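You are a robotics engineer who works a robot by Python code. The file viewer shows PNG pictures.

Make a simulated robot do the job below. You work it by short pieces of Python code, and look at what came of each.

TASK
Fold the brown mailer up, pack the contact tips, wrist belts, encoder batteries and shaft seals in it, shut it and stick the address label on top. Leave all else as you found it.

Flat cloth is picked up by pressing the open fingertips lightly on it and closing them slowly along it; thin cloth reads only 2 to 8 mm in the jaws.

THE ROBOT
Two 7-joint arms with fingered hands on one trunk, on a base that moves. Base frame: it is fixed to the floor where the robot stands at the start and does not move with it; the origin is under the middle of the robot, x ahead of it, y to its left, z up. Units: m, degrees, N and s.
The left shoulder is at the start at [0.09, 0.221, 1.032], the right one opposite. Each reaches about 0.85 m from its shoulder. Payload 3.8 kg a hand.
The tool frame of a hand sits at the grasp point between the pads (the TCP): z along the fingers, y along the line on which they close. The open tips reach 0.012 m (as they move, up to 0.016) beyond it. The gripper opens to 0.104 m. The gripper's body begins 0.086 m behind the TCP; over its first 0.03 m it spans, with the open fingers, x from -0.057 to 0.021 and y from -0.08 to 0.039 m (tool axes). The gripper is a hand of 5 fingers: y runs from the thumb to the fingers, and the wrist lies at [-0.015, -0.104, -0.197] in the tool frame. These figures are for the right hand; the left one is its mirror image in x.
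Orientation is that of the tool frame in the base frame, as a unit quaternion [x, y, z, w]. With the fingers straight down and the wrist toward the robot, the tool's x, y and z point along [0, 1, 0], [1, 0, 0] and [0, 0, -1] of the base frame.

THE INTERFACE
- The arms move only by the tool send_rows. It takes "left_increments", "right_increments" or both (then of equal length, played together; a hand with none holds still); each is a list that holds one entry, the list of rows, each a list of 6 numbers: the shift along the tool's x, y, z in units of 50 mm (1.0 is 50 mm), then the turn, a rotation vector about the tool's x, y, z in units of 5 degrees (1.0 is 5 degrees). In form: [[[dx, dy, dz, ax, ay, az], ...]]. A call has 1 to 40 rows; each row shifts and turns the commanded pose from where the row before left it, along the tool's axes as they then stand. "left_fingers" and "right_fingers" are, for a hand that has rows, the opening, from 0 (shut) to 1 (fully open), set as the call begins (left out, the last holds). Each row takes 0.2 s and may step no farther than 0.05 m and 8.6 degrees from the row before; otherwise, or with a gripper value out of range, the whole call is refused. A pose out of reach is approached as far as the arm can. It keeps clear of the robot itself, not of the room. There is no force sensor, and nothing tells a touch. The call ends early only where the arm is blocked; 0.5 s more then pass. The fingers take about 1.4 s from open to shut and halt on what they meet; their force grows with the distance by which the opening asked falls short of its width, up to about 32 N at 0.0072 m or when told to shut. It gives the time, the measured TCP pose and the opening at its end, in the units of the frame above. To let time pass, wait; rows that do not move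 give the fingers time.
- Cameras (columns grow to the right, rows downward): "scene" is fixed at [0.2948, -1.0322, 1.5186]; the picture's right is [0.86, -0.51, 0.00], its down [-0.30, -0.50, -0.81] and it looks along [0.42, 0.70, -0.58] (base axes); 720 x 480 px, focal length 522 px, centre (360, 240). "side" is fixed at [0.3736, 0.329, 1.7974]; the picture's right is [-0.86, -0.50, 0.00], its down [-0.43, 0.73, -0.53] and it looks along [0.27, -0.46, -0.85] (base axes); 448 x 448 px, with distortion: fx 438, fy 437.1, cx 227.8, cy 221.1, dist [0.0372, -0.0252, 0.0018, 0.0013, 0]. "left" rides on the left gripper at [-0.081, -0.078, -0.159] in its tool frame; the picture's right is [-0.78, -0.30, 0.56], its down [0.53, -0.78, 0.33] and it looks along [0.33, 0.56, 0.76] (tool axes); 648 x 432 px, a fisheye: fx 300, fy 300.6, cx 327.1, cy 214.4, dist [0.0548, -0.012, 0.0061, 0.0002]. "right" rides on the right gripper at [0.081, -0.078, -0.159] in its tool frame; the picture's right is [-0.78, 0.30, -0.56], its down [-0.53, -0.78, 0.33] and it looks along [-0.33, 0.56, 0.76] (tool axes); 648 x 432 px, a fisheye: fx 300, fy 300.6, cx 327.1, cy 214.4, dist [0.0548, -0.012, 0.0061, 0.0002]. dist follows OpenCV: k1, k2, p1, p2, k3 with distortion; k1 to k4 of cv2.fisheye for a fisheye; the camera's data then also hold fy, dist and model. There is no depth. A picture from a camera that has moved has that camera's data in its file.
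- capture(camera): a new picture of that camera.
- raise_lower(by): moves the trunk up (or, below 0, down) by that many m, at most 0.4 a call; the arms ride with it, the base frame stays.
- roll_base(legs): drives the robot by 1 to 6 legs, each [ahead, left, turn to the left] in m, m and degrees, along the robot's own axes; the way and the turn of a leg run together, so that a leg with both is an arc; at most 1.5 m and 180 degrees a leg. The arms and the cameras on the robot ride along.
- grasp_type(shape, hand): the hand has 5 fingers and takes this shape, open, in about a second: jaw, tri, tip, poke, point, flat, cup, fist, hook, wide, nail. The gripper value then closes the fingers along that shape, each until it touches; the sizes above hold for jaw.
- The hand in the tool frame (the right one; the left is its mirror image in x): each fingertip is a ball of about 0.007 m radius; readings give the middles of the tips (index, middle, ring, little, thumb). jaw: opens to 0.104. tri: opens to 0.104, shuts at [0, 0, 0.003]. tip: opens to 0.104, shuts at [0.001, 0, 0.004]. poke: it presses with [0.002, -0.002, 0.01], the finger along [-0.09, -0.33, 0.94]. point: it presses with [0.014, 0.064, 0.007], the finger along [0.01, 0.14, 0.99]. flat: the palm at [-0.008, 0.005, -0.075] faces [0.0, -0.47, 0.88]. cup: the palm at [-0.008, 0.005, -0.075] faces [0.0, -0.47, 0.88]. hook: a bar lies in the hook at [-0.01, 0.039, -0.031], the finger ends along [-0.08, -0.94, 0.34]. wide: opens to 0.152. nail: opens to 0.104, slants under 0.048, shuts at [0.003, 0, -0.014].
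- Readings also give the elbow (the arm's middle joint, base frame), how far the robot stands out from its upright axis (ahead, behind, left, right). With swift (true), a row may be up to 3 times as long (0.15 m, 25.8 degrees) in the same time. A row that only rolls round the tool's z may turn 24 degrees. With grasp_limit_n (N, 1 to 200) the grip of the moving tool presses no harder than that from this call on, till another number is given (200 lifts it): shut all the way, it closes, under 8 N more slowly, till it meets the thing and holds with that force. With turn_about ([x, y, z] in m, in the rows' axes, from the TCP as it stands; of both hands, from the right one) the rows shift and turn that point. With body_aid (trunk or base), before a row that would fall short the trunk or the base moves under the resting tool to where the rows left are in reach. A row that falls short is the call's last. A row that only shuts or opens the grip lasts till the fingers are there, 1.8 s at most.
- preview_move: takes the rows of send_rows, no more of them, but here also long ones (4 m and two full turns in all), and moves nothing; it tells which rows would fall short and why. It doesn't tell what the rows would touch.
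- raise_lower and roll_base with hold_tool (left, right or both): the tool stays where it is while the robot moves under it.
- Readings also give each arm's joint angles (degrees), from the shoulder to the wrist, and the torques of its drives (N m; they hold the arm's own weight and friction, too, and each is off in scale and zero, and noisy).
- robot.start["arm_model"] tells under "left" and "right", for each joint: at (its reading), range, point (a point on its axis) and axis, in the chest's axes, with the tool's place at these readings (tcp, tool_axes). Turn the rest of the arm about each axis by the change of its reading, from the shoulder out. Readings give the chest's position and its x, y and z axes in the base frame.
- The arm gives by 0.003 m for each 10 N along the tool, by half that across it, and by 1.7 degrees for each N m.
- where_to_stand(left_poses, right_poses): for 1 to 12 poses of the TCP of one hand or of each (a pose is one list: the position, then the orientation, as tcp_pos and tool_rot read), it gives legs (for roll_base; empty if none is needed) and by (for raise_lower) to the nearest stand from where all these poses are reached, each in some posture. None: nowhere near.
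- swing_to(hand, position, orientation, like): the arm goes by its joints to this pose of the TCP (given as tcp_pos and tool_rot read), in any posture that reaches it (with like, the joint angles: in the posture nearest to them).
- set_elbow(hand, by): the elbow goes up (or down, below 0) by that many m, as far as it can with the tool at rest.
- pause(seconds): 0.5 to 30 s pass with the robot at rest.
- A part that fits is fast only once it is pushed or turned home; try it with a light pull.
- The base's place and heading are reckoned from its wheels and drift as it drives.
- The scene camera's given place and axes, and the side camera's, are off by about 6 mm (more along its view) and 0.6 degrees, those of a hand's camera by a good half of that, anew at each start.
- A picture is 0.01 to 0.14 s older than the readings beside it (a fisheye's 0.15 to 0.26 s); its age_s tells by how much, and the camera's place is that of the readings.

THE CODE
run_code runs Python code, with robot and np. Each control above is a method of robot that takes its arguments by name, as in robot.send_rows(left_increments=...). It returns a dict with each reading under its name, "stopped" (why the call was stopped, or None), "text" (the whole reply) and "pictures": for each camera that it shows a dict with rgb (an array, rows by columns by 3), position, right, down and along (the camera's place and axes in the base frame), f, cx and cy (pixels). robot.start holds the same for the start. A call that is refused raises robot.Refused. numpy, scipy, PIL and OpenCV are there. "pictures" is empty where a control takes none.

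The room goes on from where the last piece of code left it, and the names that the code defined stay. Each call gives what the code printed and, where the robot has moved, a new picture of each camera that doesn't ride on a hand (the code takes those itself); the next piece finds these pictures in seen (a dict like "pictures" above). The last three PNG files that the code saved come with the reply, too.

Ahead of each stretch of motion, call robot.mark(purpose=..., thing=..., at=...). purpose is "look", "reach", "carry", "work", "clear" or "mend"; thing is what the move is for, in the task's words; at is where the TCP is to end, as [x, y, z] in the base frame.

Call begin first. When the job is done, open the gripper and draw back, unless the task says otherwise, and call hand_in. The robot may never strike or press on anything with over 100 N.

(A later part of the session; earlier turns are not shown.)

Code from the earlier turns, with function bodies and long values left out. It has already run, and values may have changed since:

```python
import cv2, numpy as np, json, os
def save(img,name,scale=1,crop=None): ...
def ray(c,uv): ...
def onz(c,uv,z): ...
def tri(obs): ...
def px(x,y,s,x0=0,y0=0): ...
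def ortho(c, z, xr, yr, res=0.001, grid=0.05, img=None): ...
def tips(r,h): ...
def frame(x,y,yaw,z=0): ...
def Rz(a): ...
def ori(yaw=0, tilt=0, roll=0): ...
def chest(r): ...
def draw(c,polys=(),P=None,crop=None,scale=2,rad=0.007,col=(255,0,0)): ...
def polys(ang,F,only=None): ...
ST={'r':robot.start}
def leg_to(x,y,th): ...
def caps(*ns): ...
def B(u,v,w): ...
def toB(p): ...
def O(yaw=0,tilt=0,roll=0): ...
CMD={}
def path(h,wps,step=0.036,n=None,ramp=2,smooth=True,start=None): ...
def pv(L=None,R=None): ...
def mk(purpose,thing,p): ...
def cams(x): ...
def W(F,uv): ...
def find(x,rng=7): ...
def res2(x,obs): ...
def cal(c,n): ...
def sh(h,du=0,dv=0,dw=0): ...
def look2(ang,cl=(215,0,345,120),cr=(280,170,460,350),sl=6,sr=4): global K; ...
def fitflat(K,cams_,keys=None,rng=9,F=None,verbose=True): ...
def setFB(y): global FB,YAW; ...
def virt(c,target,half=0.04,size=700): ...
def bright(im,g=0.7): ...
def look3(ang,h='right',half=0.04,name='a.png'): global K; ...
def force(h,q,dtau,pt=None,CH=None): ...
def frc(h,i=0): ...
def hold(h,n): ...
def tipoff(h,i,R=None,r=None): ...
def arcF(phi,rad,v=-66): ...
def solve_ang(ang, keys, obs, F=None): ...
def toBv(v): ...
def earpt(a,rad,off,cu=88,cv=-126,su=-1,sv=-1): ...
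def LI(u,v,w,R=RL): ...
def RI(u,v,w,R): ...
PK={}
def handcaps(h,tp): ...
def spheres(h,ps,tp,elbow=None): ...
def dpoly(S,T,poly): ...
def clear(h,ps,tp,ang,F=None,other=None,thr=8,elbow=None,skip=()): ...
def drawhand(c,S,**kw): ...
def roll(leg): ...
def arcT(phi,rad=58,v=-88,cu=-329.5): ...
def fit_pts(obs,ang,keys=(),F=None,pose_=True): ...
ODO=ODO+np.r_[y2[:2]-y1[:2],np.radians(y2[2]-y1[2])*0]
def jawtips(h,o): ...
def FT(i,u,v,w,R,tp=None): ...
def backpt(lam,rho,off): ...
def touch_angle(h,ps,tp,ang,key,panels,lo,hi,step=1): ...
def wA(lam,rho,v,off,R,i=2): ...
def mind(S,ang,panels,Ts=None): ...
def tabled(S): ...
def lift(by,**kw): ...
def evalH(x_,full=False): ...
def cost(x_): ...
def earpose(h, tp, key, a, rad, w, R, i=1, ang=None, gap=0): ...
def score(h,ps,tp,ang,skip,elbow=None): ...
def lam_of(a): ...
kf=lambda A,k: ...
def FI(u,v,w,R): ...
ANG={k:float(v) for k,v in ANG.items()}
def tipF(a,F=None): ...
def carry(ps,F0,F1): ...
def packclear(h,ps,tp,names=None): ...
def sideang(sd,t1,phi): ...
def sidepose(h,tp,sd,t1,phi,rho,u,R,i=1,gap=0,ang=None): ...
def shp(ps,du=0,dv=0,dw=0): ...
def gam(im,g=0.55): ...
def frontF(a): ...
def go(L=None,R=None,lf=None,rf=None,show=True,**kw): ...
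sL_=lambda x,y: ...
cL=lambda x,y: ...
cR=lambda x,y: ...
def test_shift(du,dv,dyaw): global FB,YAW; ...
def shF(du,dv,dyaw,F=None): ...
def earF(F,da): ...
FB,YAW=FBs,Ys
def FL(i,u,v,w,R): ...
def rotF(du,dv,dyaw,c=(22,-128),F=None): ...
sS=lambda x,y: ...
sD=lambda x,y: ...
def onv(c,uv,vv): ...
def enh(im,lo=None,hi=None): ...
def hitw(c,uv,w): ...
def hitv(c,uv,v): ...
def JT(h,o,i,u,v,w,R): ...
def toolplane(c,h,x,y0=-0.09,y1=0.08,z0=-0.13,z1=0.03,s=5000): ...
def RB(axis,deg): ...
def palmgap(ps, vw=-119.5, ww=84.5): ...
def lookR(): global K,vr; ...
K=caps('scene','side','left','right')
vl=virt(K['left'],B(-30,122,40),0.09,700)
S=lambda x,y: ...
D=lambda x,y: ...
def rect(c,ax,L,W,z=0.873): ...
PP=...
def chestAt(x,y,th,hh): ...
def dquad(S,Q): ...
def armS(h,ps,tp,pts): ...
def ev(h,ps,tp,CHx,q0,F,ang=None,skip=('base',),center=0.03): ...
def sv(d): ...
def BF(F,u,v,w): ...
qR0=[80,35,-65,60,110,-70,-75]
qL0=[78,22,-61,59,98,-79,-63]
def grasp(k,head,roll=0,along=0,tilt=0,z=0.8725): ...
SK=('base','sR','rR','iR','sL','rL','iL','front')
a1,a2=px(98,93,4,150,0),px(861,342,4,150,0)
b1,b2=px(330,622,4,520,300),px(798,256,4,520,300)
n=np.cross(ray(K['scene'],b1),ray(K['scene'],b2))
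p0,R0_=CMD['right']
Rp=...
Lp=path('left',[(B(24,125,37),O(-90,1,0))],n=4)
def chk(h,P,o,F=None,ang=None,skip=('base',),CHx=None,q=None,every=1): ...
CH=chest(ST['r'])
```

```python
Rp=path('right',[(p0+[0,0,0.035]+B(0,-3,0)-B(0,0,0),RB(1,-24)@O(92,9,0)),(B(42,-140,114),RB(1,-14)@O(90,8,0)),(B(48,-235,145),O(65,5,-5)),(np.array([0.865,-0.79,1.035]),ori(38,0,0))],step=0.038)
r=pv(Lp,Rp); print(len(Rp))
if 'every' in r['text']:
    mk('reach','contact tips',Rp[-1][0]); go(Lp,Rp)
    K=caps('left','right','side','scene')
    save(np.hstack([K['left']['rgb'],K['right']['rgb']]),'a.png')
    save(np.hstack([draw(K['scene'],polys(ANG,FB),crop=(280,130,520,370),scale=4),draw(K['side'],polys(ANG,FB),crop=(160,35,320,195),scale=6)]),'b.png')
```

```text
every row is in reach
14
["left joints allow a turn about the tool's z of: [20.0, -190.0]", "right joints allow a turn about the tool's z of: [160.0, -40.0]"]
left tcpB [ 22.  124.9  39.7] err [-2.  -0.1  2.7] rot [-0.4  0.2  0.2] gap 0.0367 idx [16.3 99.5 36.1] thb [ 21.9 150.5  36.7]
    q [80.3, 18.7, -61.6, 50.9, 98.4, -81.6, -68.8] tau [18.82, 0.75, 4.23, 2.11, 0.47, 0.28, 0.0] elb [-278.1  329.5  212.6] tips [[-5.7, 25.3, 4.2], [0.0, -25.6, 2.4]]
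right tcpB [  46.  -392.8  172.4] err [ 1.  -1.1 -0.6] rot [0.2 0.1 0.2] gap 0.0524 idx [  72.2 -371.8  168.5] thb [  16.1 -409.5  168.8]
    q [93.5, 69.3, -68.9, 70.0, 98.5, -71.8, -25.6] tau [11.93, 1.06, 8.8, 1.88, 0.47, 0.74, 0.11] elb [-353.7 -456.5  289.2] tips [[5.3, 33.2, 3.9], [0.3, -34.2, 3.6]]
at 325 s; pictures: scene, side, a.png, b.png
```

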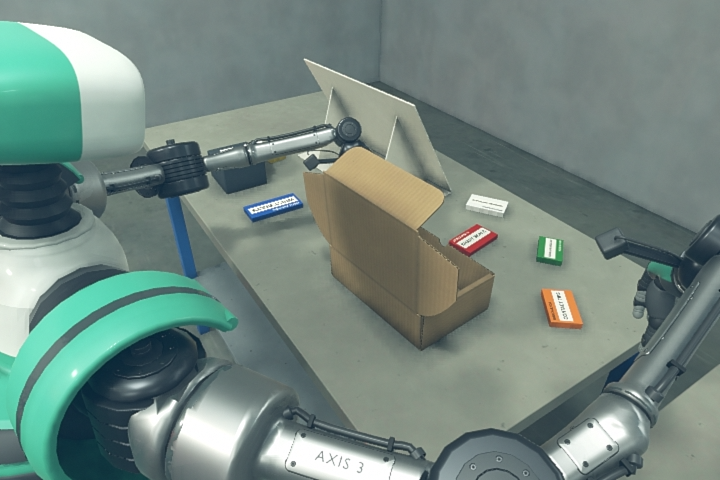

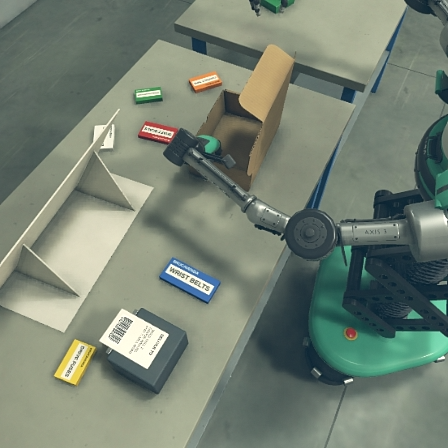

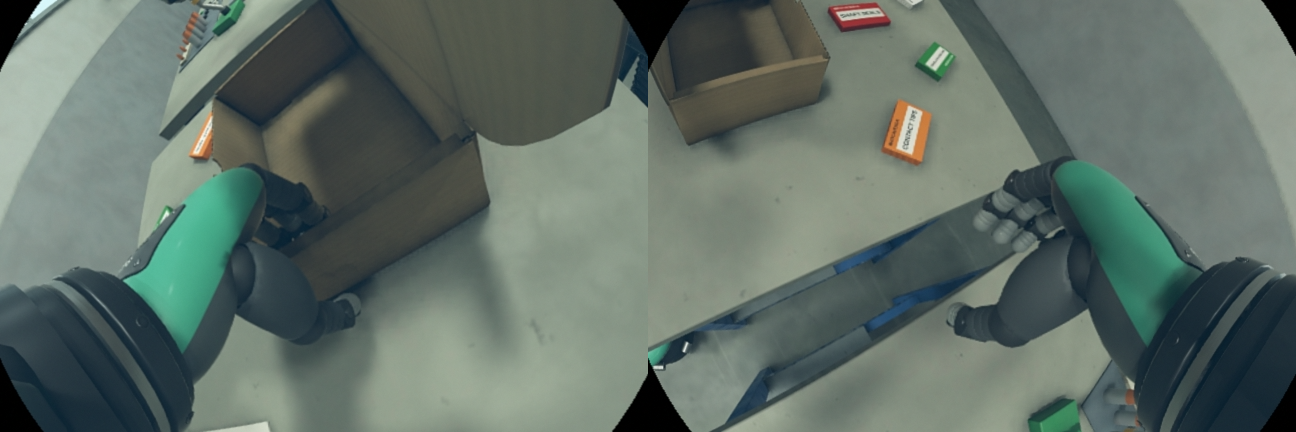

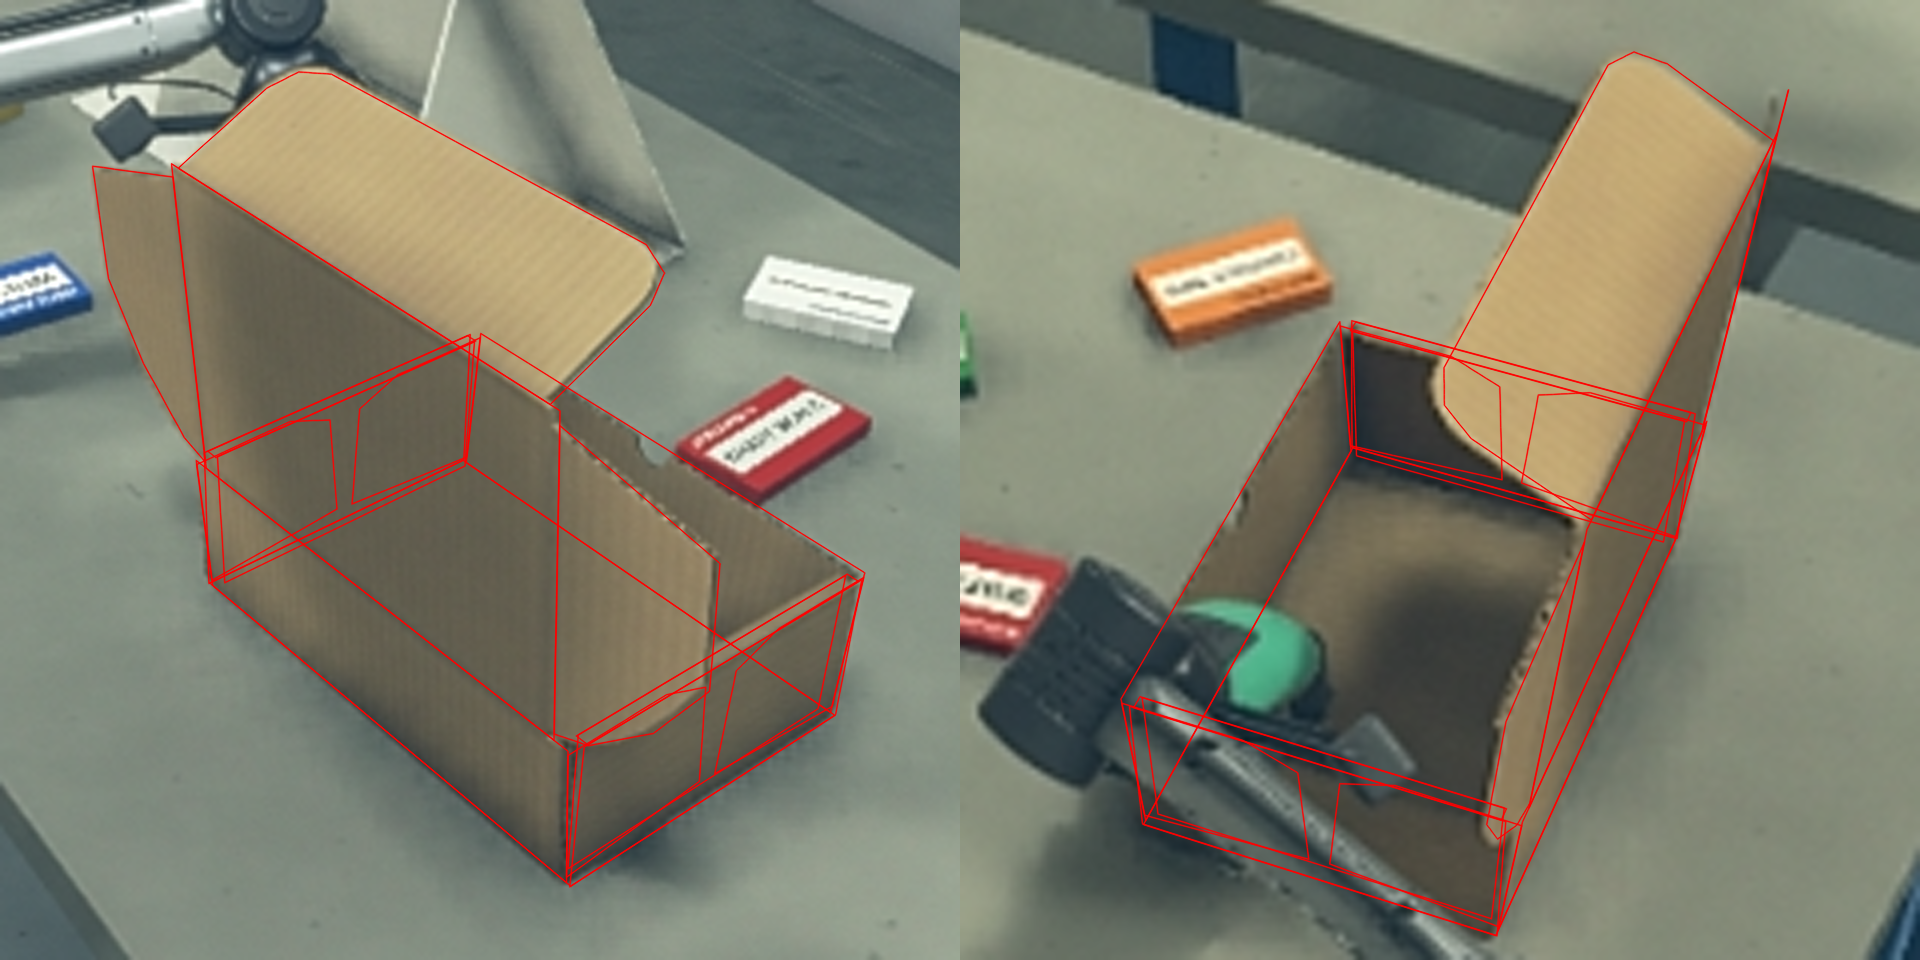

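```python
vg=virt(K['right'],np.r_[PP['green'][0],0.873],0.06,600); vw=virt(K['right'],np.r_[PP['white'][0],0.873],0.06,600)
F1=frame(0.675,-0.41,10.5,0.862)
pl=CMD['left']; M=F1@np.linalg.inv(FB); tgt=((M@np.r_[pl[0],1])[:3],M[:3,:3]@pl[1])
Lp=[pl]*4+path('left',[tgt],step=0.02)
chk('left',[tgt],0.1,F=F1,skip=SK)
mk('carry','brown mailer',tgt[0]); go(Lp,None,lf=0,grasp_limit_n=16)
K=caps('side','scene')
save(np.hstack([draw(K['scene'],polys(ANG,F1),crop=(240,140,480,380),scale=4),draw(K['side'],polys(ANG,F1),crop=(170,45,330,205),scale=6)]),'b.png')
save(np.hstack([vg['rgb'],vw['rgb']]),'a.png')
```

```text
0 [ 24. 125.  37.] e0 q[71, 38, -60, 87, 98, -76, -52] mar38(j6) cl22 wL:cam elz1.05
["left joints allow a turn about the tool's z of: [120.0, -210.0]"]
left tcpB [-69.3 136.9  38.5] err [-1.2 -0.8  1.5] rot [-0.1  0.2  0.3] gap 0.0033 idx [-75.2 127.5  34.9] thb [-70.9 147.9  35.3]
    q [71.5, 38.6, -61.2, 87.4, 98.5, -75.6, -52.0] tau [15.06, 1.56, 5.14, 1.52, 0.38, 0.08, -0.12] elb [-334.5  417.9  188.1] tips [[-6.3, 9.0, 3.8], [-1.2, -11.1, 3.0]]
right tcpB [  46.  -392.8  172.4] err [ 1.  -1.1 -0.6] rot [0.2 0.1 0.2] gap 0.0524 idx [  72.2 -371.8  168.5] thb [  16.1 -409.5  168.8]
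    q [93.8, 69.3, -68.8, 70.0, 98.5, -72.0, -25.6] tau [11.9, 1.72, 8.76, 2.02, 0.44, 0.77, 0.12] elb [-354.9 -454.   286.2] tips [[5.3, 33.2, 3.9], [0.3, -34.2, 3.6]]
at 329 s; pictures: scene, side, b.png, a.png
```

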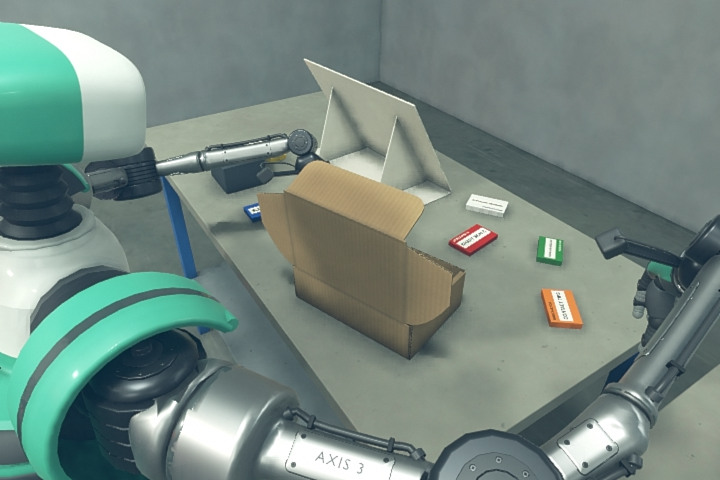

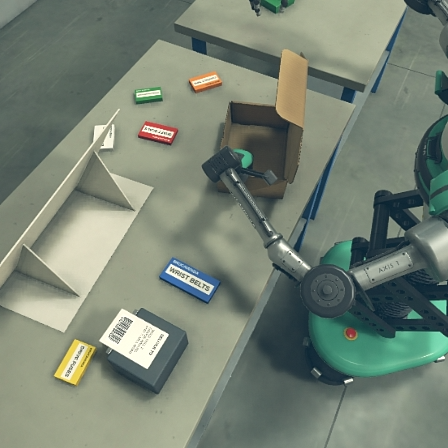

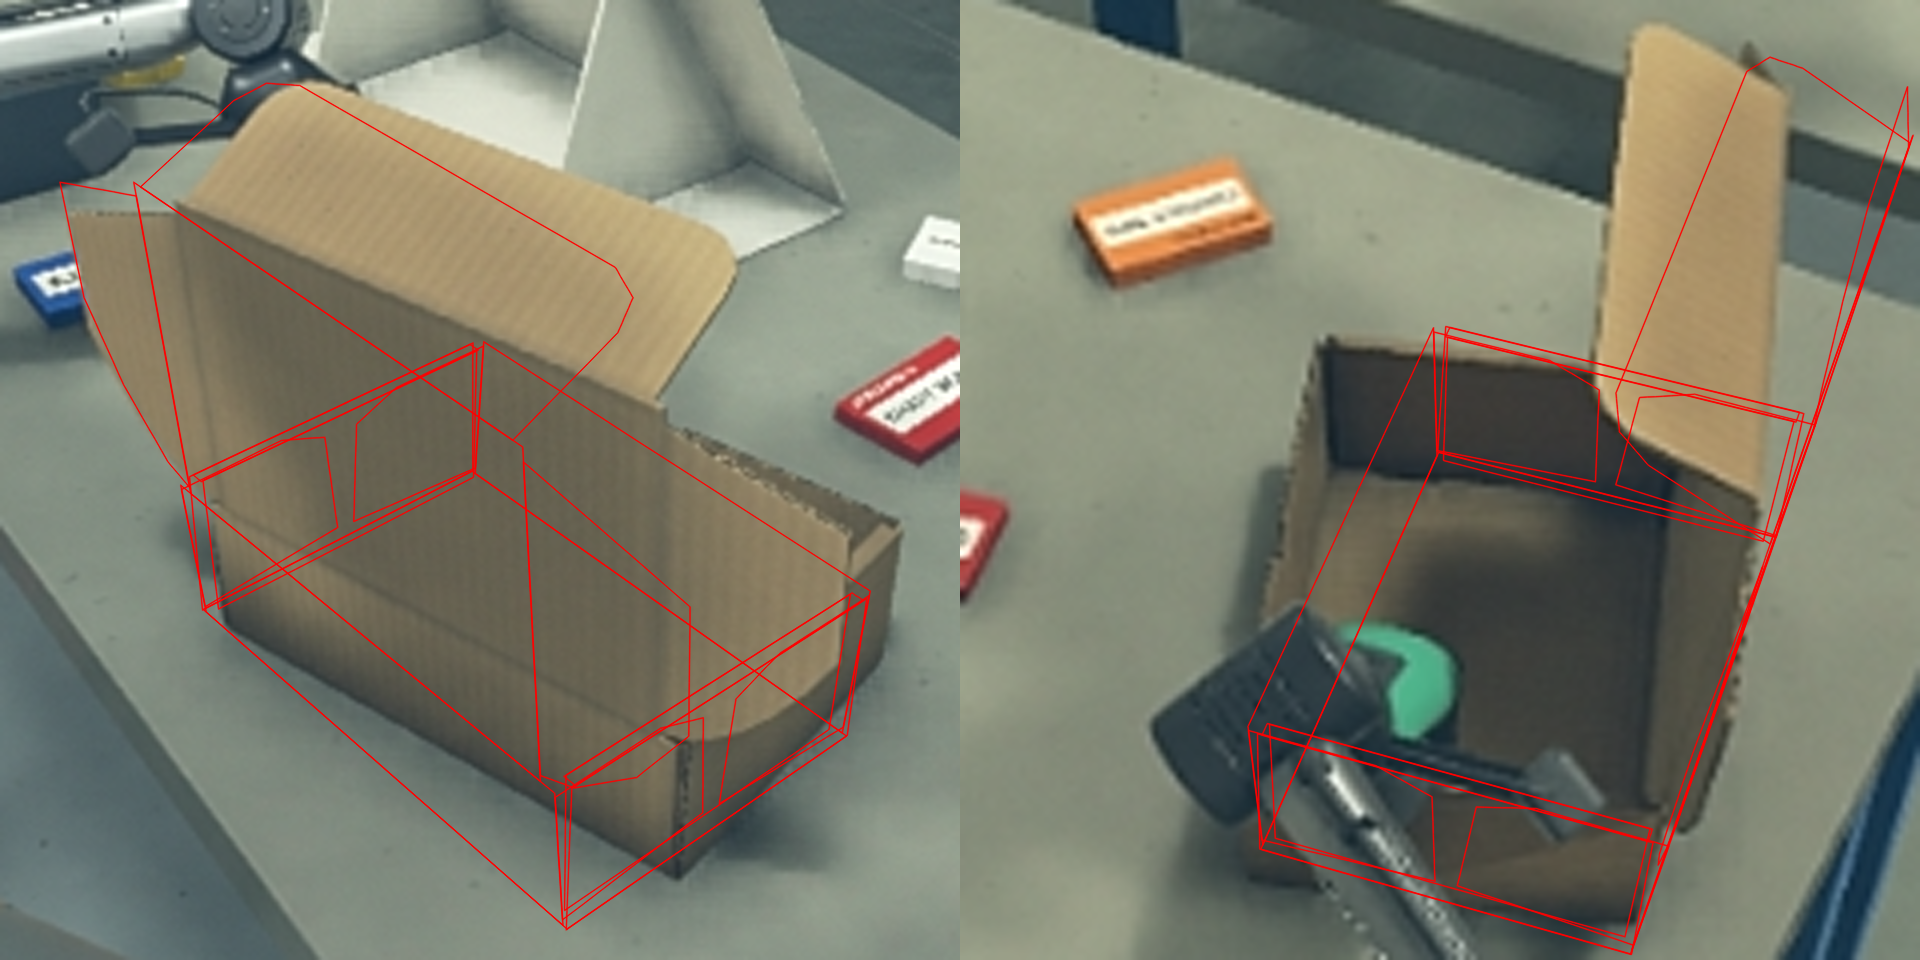

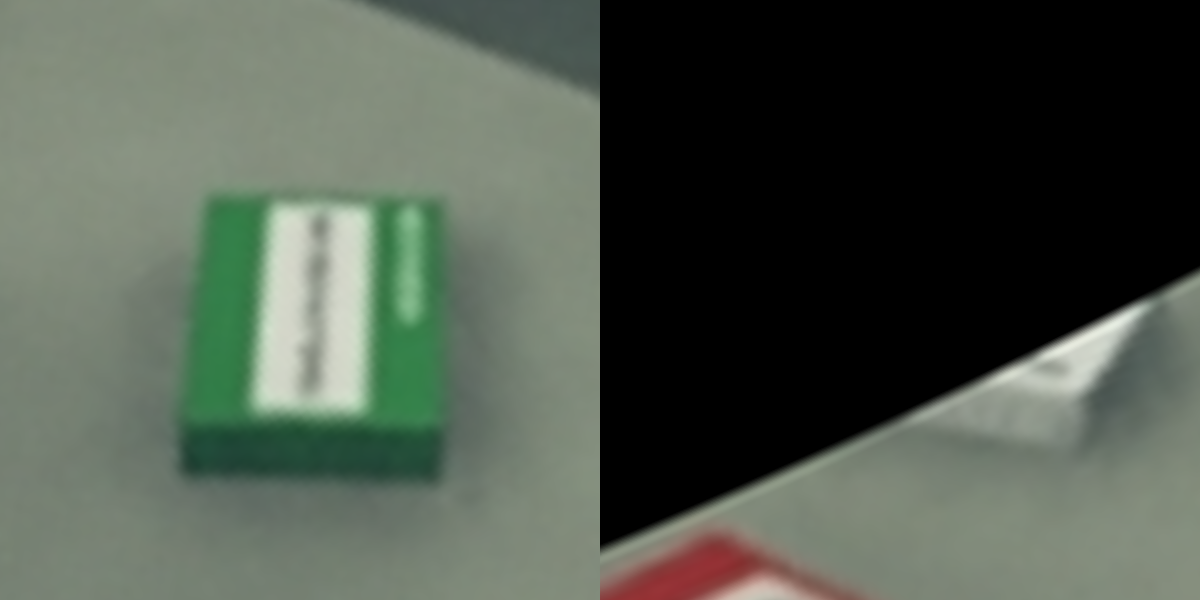

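```python
S=lambda x,y:px(x,y,4,240,140); D=lambda x,y:px(x-960,y,6,170,45)
obs=[(K['scene'],'base',-85,-130,S(680,877)),(K['scene'],'base',-85,128,S(224,622)),(K['side'],'base',-85,130,D(1635,922)),(K['side'],'base',85,130,D(1250,880)),
     (K['scene'],'wR',-298,-188,S(850,535)),(K['scene'],'wL',-298,188,S(68,215)),
     (K['scene'],'lid',-329.5,-116,S(661,407)),(K['scene'],'lid',-329.5,116,S(180,204)),(K['side'],'lid',-329.5,116,D(1757,498)),(K['side'],'lid',-329.5,-116,D(1788,95)),
     (K['scene'],'front',164.5,-128,S(900,522)),(K['side'],'front',164.5,-128,D(1320,340))]
y,an=fit_pts(obs,ANG,('lid',),F=F1)
print(tri([(K['scene'],S(180,204)),(K['side'],D(1757,498))]),tri([(K['scene'],S(661,407)),(K['side'],D(1788,95))]))
print(leg_to(0.235,-0.48,30))
```

```text
[ 0.6995 -0.402  22.073   1.3584] [ 0.4  1.1  0.2  0.9  0.4  0.8 -0.1  0.6  0.4  0.9 -0.3 -2.3  0.2 -0.8 -1.  -1.8  1.2  1.5  0.3 -1.5  1.2 -0.7 -0.5 -1. ]
(array([ 0.5637, -0.3358,  1.105 ]), [[1.1, -0.6], [0.7, 0.6]]) (array([ 0.6488, -0.5464,  1.1036]), [[-0.4, 0.3], [-0.2, -0.2]])
[0.04188518913518153, -0.016602458404755275, 16.5]
at 329 s; pictures: none, as the robot has not moved
```

```python
setFB(y)
leg=leg_to(0.226,-0.48,30)
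pl=CMD['left'][0]; rb=np.r_[0.1901,-0.4801,0]; tg=np.r_[0.226,-0.48,0]+Rz(16.5)@(pl-rb)
mk('carry','brown mailer',tg); r=roll(leg); print(r['text'][:200])
K=caps('side','scene','left','right')
F1=frame(0.69,-0.27,30,0.862)
save(np.hstack([draw(K['scene'],polys(ANG,F1),crop=(200,110,440,350),scale=4),draw(K['side'],polys(ANG,F1),crop=(155,70,315,230),scale=6)]),'b.png')
save(np.hstack([K['left']['rgb'],K['right']['rgb']]),'a.png')
```

```text
base [0.225, -0.4812, 29.8]
left tcpB [ 33.5 253.3  38.2] err [-1.5 -0.7  1.2] rot [-0.3  0.3  0.2] gap 0.0033 idx [ 26.5 244.9  34.2] thb [ 32.3 264.2  34.6]
    q [71.5, 38.6, -61.2, 87.4, 98.6, -75.7, -52.1] tau [15.94, 2.29, 4.73, 1.31, 0.15, 0.41, -0.06] elb [-246.7  520.7  188.6] tips [[-7.6, 7.6, 4.2], [-0.2, -11.1, 3.4]]
right tcpB [ 175.2 -269.6  172.4] err [ 2.7  0.1 -0.6] rot [0.3 0.2 0.3] gap 0.0524 idx [ 200.3 -247.3  168.5] thb [ 146.2 -287.7  168.8]
    q [93.8, 69.3, -68.8, 70.1, 98.5, -72.1, -25.5] tau [11.72, 1.74, 8.8, 1.88, 0.48, 0.76, 0.11] elb [-224.5 -351.   286.1] tips [[5.3, 33.2, 3.9], [0.3, -34.2, 3.6]]
clock: 330.6
left_tcp_pos: [0.6353, -0.1547, 0.9002]
left_tool_rot: [0.972, 0.234, 0.0, 0.011]
left_finger_gap: 0.0033
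left_shape: jaw
left_fingertips: [[-0.0076, 0.0076, 0.0042], [0.0116, 0.0065, 0.0
at 331 s; pictures: scene, side, b.png, a.png
```

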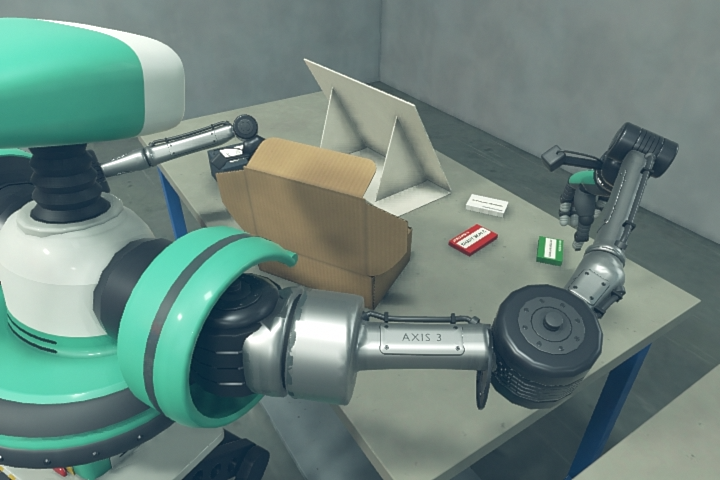

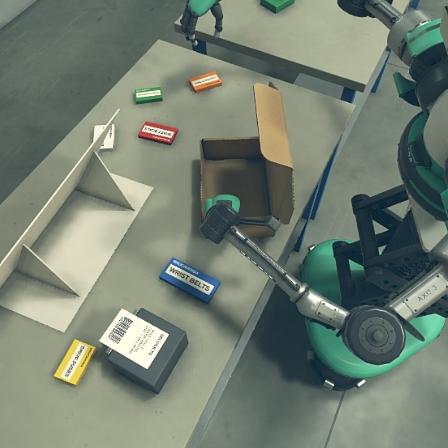

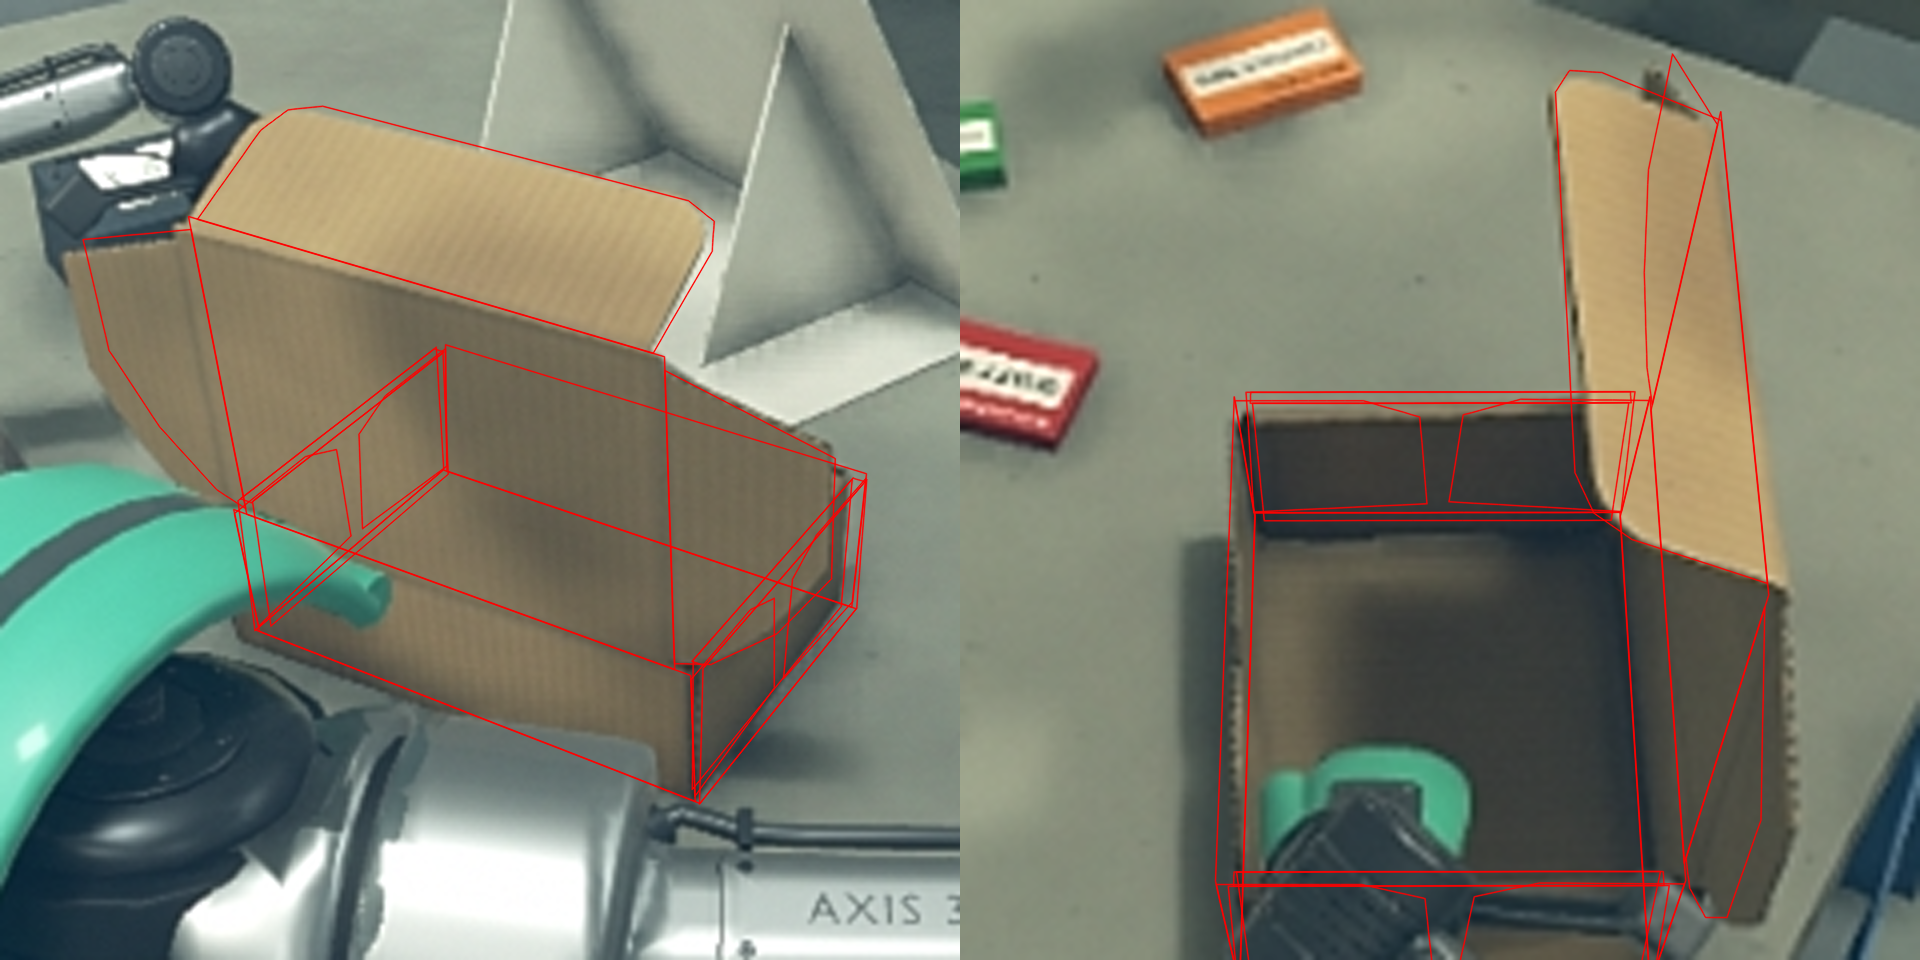

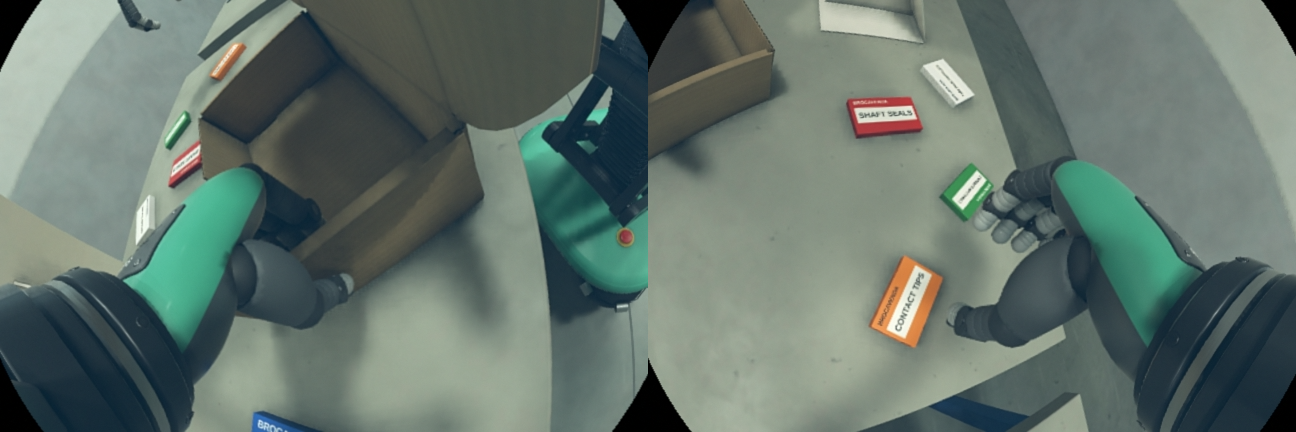

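```python
S=lambda x,y:px(x,y,4,200,110); D=lambda x,y:px(x-960,y,6,155,70)
obs=[(K['scene'],'base',-85,-130,S(697,800)),(K['scene'],'base',-85,128,S(238,640)),
     (K['scene'],'wR',-298,-188,S(830,445)),(K['scene'],'wL',-298,188,S(65,255)),
     (K['scene'],'lid',-329.5,-116,S(662,357)),(K['scene'],'lid',-329.5,116,S(175,227)),(K['side'],'lid',-329.5,116,D(1786,592)),(K['side'],'lid',-329.5,-116,D(1718,124)),
     (K['side'],'front',164.5,-128,D(1233,414))]
y,an=fit_pts(obs,ANG,('lid','wR','wL'),F=F1)
setFB(y); CH=chest(ST['r'])
def packview(c,k,half=0.075,z=0.873,res=0.00025):
    cc=PP[k][0]; xr=(cc[0]-half,cc[0]+half); yr=(cc[1]-half,cc[1]+half)
    im=ortho(c,z,xr,yr,res=res,grid=0)
    Q=np.array([[(yr[1]-p[1])/res,(xr[1]-p[0])/res] for p in rect(*PP[k])]).round().astype(np.int32)
    cv2.polylines(im,[Q],True,(255,0,255),1,cv2.LINE_AA); return im
save(np.vstack([np.hstack([packview(K['right'],k) for k in('orange','green')]),np.hstack([packview(K['right'],k) for k in('red','white')])]),'a.png')
vl=virt(K['left'],B(-30,122,40),0.09,700); vr_=virt(K['left'],B(0,-120,40),0.11,700)
save(np.hstack([enh(vl['rgb'],10,170),enh(vr_['rgb'],10,130)]),'b.png')
```

```text
[ 0.683  -0.2671 32.3852  1.0677  9.6833  0.7472] [ 0.2  0.4  0.3 -0.2  1.4  0.6 -1.  -1.5 -1.3 -1.3  0.2 -0.8  1.2  0.3 -0.1 -1.  -0.2 -0.7]
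Traceback (most recent call last):
  File "code170", line 14, in <module>
    save(np.vstack([np.hstack([packview(K['right'],k) for k in('orange','green')]),np.hstack([packview(K['right'],k) for k in('red','white')])]),'a.png')
                    ~~~~~~~~~^^^^^^^^^^^^^^^^^^^^^^^^^^^^^^^^^^^^^^^^^^^^^^^^^^^^^
ValueError: all the input array dimensions except for the concatenation axis must match exactly, but along dimension 0, the array at index 0 has size 601 and the array at index 1 has size 600
at 331 s; pictures: none, as the robot has not moved
```

```python
def packview(c,k,half=0.075,z=0.873,res=0.00025):
    cc=PP[k][0]; xr=(cc[0]-half-0.001,cc[0]+half); yr=(cc[1]-half-0.001,cc[1]+half); n=int(round(2*half/res))
    im=np.ascontiguousarray(ortho(c,z,xr,yr,res=res,grid=0)[:n,:n])
    Q=np.array([[(yr[1]-p[1])/res,(xr[1]-p[0])/res] for p in rect(*PP[k])]).round().astype(np.int32)
    cv2.polylines(im,[Q],True,(255,0,255),1,cv2.LINE_AA); return im
save(np.vstack([np.hstack([packview(K['right'],k) for k in('orange','green')]),np.hstack([packview(K['right'],k) for k in('red','white')])]),'a.png')
vl=virt(K['left'],B(-30,122,40),0.09,700); vr_=virt(K['left'],B(0,-120,40),0.11,700)
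save(np.hstack([enh(vl['rgb'],10,170),enh(vr_['rgb'],10,130)]),'b.png')
print(K['right']['position'])
```

```text
[ 0.8506 -0.6064  1.1934]
at 331 s; pictures: a.png, b.png
```

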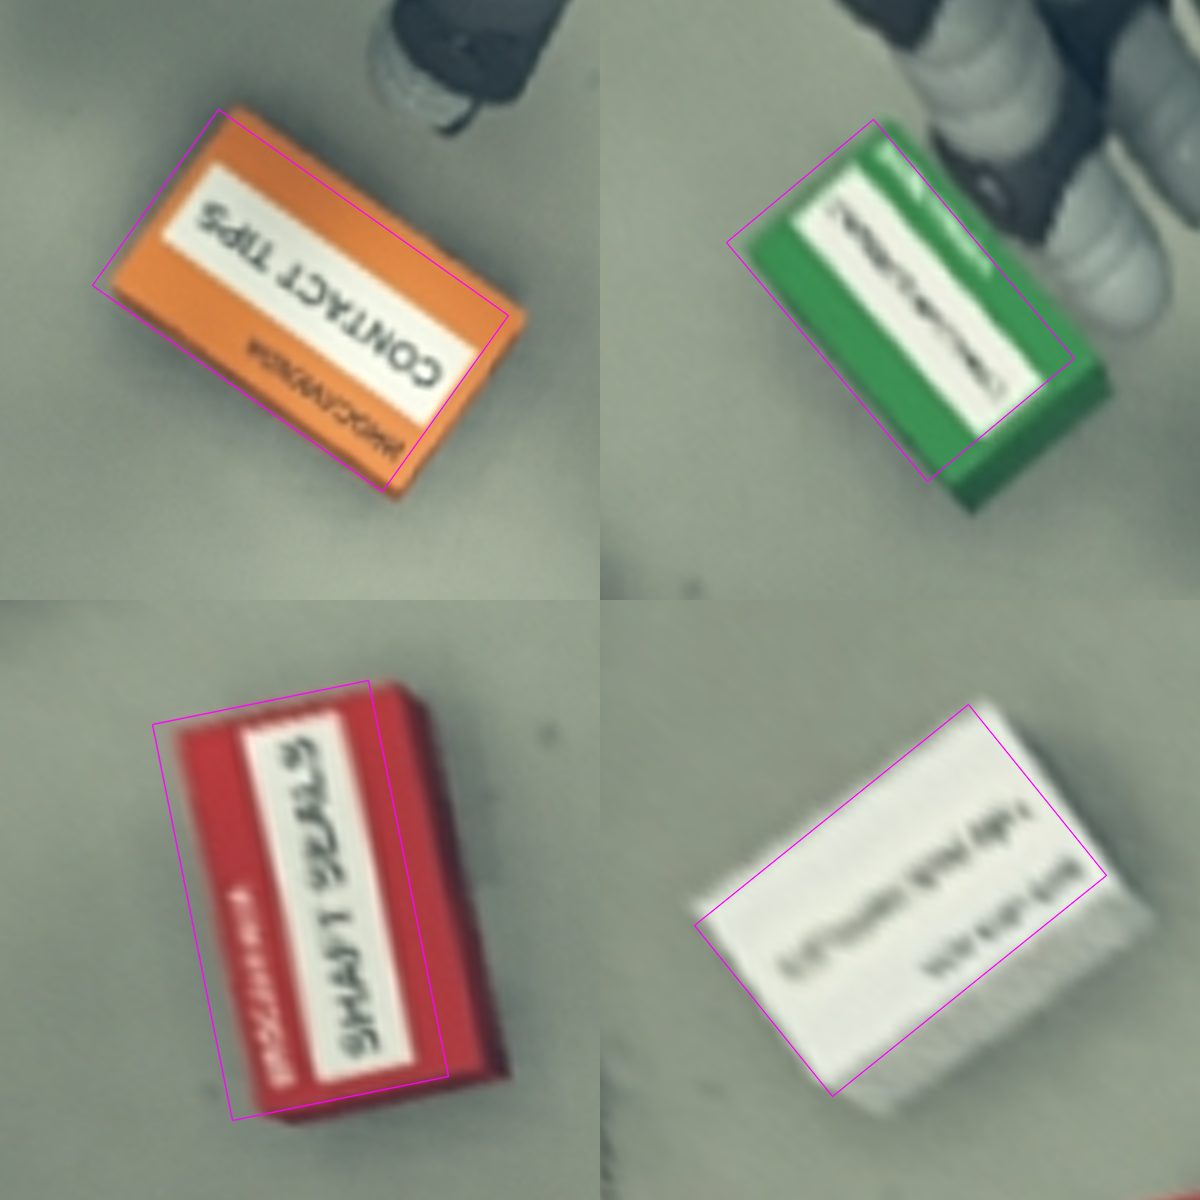

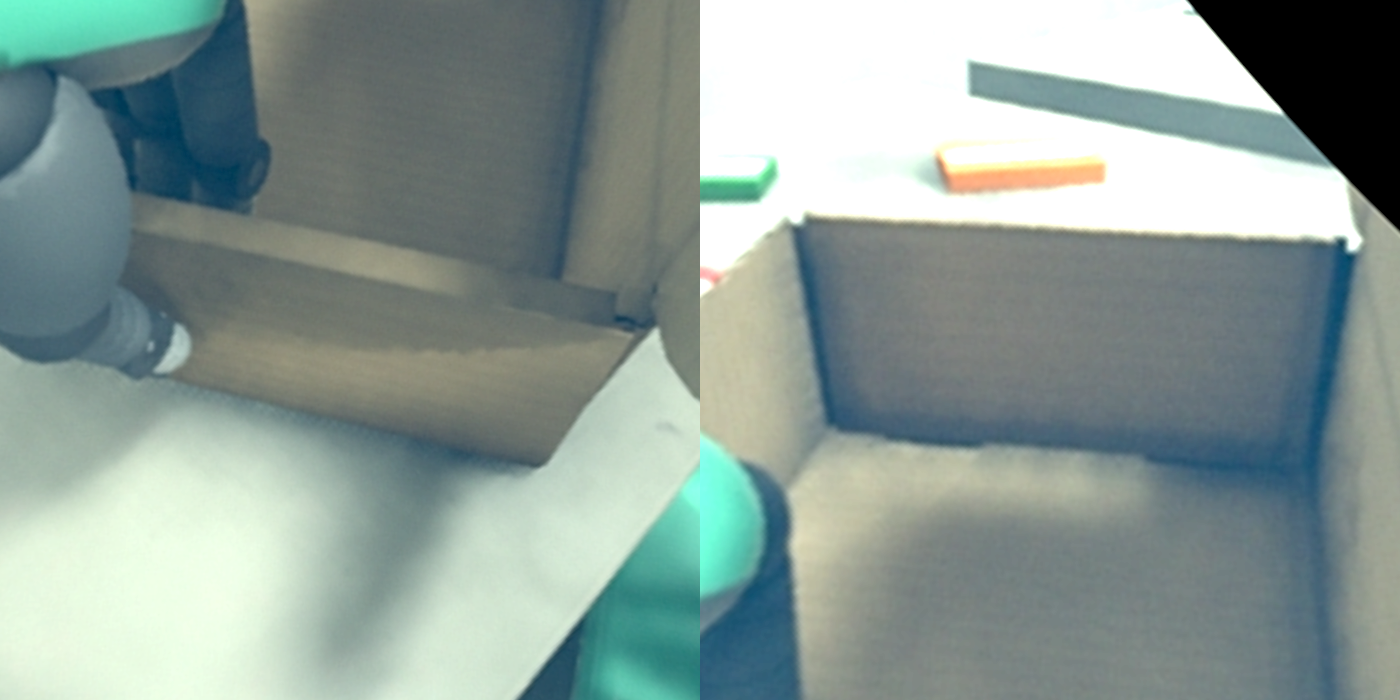

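```python
print('box by left cam',hitw(vl,(540,468),-2),hitw(vl,(180,378),-2),hitw(vr_,(128,428),1.5),hitw(vr_,(610,468),1.5))
print([toB(t) for t in tips(ST['r'],'left')])
PP.update({'orange':((0.9774,-0.5963),53.5,88,55),'green':((1.096,-0.459),41.4,77.5,48),'red':((0.982,-0.3475),11.7,99.5,56),'blue':((0.657,-0.002),1.0,130,55)})
for k in PP: PK[k]=rect(*PP[k])
bs=ST['r']['robot x, y, heading']
for hh in (0.0,-0.02):
    CHx=chestAt(*bs,hh); print('trunk',hh)
    for nm,h,ps,o in [('orL','right',grasp('orange',53.5),1),('grL','right',grasp('green',41.4),0.95),('redW','right',grasp('red',101.7,0,0),0.75),('blue','left',grasp('blue',-82,0,16),0.75),('blue','left',grasp('blue',-89,0,16),0.75)]:
        print(nm,sv(ev(h,ps,jawtips(h,o),CHx,qR0 if h=='right' else qL0,FB)))
    for nm,h,u,v,yw,o in [('R len','right',22,-48,100,0.95),('R wid','right',22,-56,100,0.62),('L wid','left',20,56,-100,0.62)]:
        for w in (15,105): print(nm,w,sv(ev(h,(B(u,v,w),O(yw)),jawtips(h,o),CHx,qR0 if h=='right' else qL0,FB,skip=SK)))
        print('     ',clear(h,(B(u,v,15),O(yw)),jawtips(h,o),ANG,thr=15,skip=('base','eFR','eFL','eBR','eBL')))
```

```text
box by left cam [-88.9 123.7  -2. ] [ 25.6 123.2  -2. ] [  78.  -126.     1.5] [ -84.  -125.7    1.5]
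[array([ 11.6, 113.5,  34.2]), array([ 30.9, 112.8,  34.7]), array([ 46.4, 107.9,  39.7]), array([ 60.9, 111.6,  50.3]), array([ 20.7, 131.5,  34.6])]
trunk 0.0
orL e0 q[86, 76, -59, 78, 98, -67, -26] mar48(j6) cl182 wR:cam elz1.01
grL e0 q[107, 30, -69, 17, 87, -63, -29] mar14(j4) cl64 wR:fore elz1.04
redW e9 q[109, 16, -65, 5, 101, -89, -81] mar3(j4) cl-8 wR:fore elz1.06
blue e0 q[98, 28, -60, 46, 104, -105, -89] mar9(j6) cl40 sL:midP elz1.01
blue e0 q[100, 24, -62, 39, 104, -110, -97] mar5(j6) cl38 sL:midP elz1.02
R len 15 e0 q[93, 41, -65, 91, 110, -84, -54] mar30(j6) cl25 wR:cam elz0.99
R len 105 e0 q[103, 38, -62, 86, 115, -92, -49] mar22(j6) cl11 tuck:cam elz1.03
      iR:thbB13,thb7 table:midD4
R wid 15 e0 q[93, 42, -65, 91, 111, -85, -55] mar30(j6) cl24 wR:cam elz0.99
R wid 105 e0 q[103, 39, -62, 86, 115, -93, -50] mar22(j6) cl19 tuck:cam elz1.03
      rR:thbB13 iR:thbB12 table:midD1
L wid 15 e0 q[88, 31, -59, 92, 99, -83, -40] mar31(j6) cl26 wL:cam elz0.96
L wid 105 e0 q[98, 28, -56, 87, 104, -90, -36] mar24(j6) cl18 tuck:cam elz1.01
      rL:thbB13 iL:thbB12 table:midD1
trunk -0.02
orL e0 q[89, 77, -57, 79, 98, -70, -25] mar45(j6) cl182 wR:cam elz0.99
grL e0 q[109, 35, -69, 27, 85, -66, -23] mar24(j4) cl87 wR:fore elz1.02
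redW e3 q[111, 20, -65, 14, 101, -90, -76] mar12(j4) cl11 wR:fore elz1.03
blue e0 q[101, 29, -59, 49, 105, -107, -86] mar8(j6) cl40 sL:midP elz0.99
blue e0 q[103, 26, -61, 43, 105, -111, -94] mar4(j6) cl38 sL:midP elz1.00
R len 15 e0 q[97, 42, -64, 92, 112, -86, -52] mar28(j6) cl25 wR:cam elz0.97
R len 105 e0 q[106, 38, -61, 86, 116, -94, -47] mar21(j6) cl11 tuck:cam elz1.01
      iR:thbB13,thb7 table:midD4
R wid 15 e0 q[96, 43, -64, 92, 112, -87, -52] mar28(j6) cl24 wR:cam elz0.97
R wid 105 e0 q[106, 39, -61, 86, 117, -94, -48] mar20(j6) cl19 tuck:cam elz1.01
      rR:thbB13 iR:thbB12 table:midD1
L wid 15 e0 q[91, 31, -57, 93, 100, -85, -38] mar29(j6) cl26 wL:cam elz0.95
L wid 105 e0 q[102, 27, -55, 87, 105, -92, -34] mar22(j6) cl18 tuck:cam elz0.99
      rL:thbB13 iL:thbB12 table:midD1
at 331 s; pictures: none, as the robot has not moved
```

```python
c=B(-2.5,-5.5,0); setFB([c[0],c[1],32.2]); ODO=ODO+np.array([0,0.005,0]); ANG.update(lid=1,wR=9,wL=1)
CHx=chestAt(*bs,-0.015)
for hd,rl,al in [(101.7,-8,-3),(90,0,-3),(90,-6,-3),(85,0,-3),(85,-6,-3),(80,0,0),(95,-12,-3)]:
    ps=grasp('red',hd,rl,al); print(hd,rl,sv(ev('right',ps,jawtips('right',0.8),CHx,qR0,FB)))
print(FB[:2,3],YAW,toB(CMD['left'][0]))
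```

```text
101.7 -8 e0 q[103, 34, -64, 43, 101, -81, -67] mar34(j6) cl67 wR:fore elz1.01
90 0 e0 q[104, 32, -65, 39, 100, -81, -55] mar34(j6) cl59 wR:fore elz1.01
90 -6 e0 q[102, 38, -65, 51, 98, -75, -52] mar39(j6) cl83 wR:fore elz1.00
85 0 e0 q[103, 35, -66, 45, 99, -77, -48] mar37(j6) cl72 wR:fore elz1.01
85 -6 e0 q[102, 40, -66, 56, 96, -73, -45] mar42(j6) cl91 wR:fore elz1.00
80 0 e0 q[103, 37, -66, 49, 97, -75, -41] mar40(j6) cl78 wR:fore elz1.00
95 -12 e0 q[100, 40, -65, 57, 97, -73, -56] mar42(j6) cl95 wR:fore elz1.00
[ 0.6838 -0.2731] 32.2 [ 23.6 126.5  37. ]
at 331 s; pictures: none, as the robot has not moved
```

```python
pl=CMD['left']
Lp=[pl]*1+path('left',[(B(27,128,75),O(-88,1,0)),(B(32,134,120),O(-93,1,0)),(B(55,175,185),O(-102,0,3)),(np.array([0.648,-0.04,1.09]),ori(-76,0,5))],step=0.036)
g=grasp('orange',53.5); Rp=path('right',[(np.r_[g[0][:2],1.04],g[1])],n=5)
chk('left',Lp,0.72); r=pv(Lp,Rp)
if 'every' in r['text']:
    mk('reach','contact tips and wrist belts',Lp[-1][0]); go(Lp,Rp,lf=0.74,rf=1.0,grasp_limit_n=15)
    K=caps('left','right'); KA=K
    save(np.hstack([packview(K['left'],'blue',0.09,res=0.0003),packview(K['right'],'orange'),packview(K['right'],'green')]),'a.png')
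```

```text
0 [ 24. 126.  37.] e0 q[72, 38, -61, 87, 98, -76, -53] mar39(j6) cl18 front:litP elz1.05
1 [ 25. 127.  48.] e0 q[72, 39, -61, 88, 98, -75, -50] mar39(j6) cl16 front:litD elz1.05
2 [ 27. 128.  70.] e0 q[74, 40, -60, 90, 97, -75, -44] mar39(j6) cl13 front:litD elz1.06
3 [ 30. 131. 104.] e0 q[77, 39, -59, 88, 100, -80, -45] mar35(j6) cl30 iL:midD elz1.08
4 [ 35. 139. 135.] e0 q[81, 38, -58, 85, 102, -85, -49] mar30(j6) cl46 rL:idxD elz1.09
5 [ 45. 157. 163.] e0 q[84, 37, -56, 81, 105, -90, -54] mar25(j6) cl65 tuck:palm elz1.10
6 [ 56. 177. 188.] e0 q[88, 36, -56, 75, 106, -95, -60] mar20(j6) cl75 tuck:palm elz1.12
7 [ 73. 196. 209.] e0 q[92, 34, -55, 66, 106, -100, -66] mar15(j6) cl94 tuck:idxP elz1.14
8 [ 87. 210. 222.] e0 q[95, 31, -55, 59, 106, -103, -72] mar11(j6) cl108 tuck:idxP elz1.15
9 [ 94. 216. 228.] e0 q[96, 30, -56, 54, 106, -105, -75] mar10(j6) cl117 tuck:idxP elz1.16
every row is in reach
["left joints allow a turn about the tool's z of: [20.0, -230.0]", "right joints allow a turn about the tool's z of: [150.0, -30.0]"]
left tcpB [ 93.1 217.5 228. ] err [-0.8  1.2  0. ] rot [-0.2  0.4  0.2] gap 0.079 idx [ 74.4 177.2 223.2] thb [107.7 262.2 225.4]
    q [95.9, 29.7, -54.5, 54.2, 105.1, -105.2, -74.5] tau [18.38, 1.03, 3.44, 1.34, 0.31, 0.35, 0.0] elb [-166.4  402.   291.7] tips [[-5.8, 44.1, 4.6], [-0.1, -47.0, 2.3]]
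right tcpB [  78.3 -431.8  178.5] err [ 2.2 -1.8  0.5] rot [0.3 0.1 0. ] gap 0.0947 idx [ 130.5 -404.4  175.6] thb [  23.  -453.   177.9]
    q [94.9, 66.6, -68.2, 63.8, 97.8, -73.6, -28.1] tau [12.64, 0.83, 8.39, 1.85, 0.54, 0.69, 0.1] elb [-325.1 -416.   289.8] tips [[6.5, 58.5, 2.9], [0.4, -59.3, 0.6]]
at 334 s; pictures: scene, side, a.png
```

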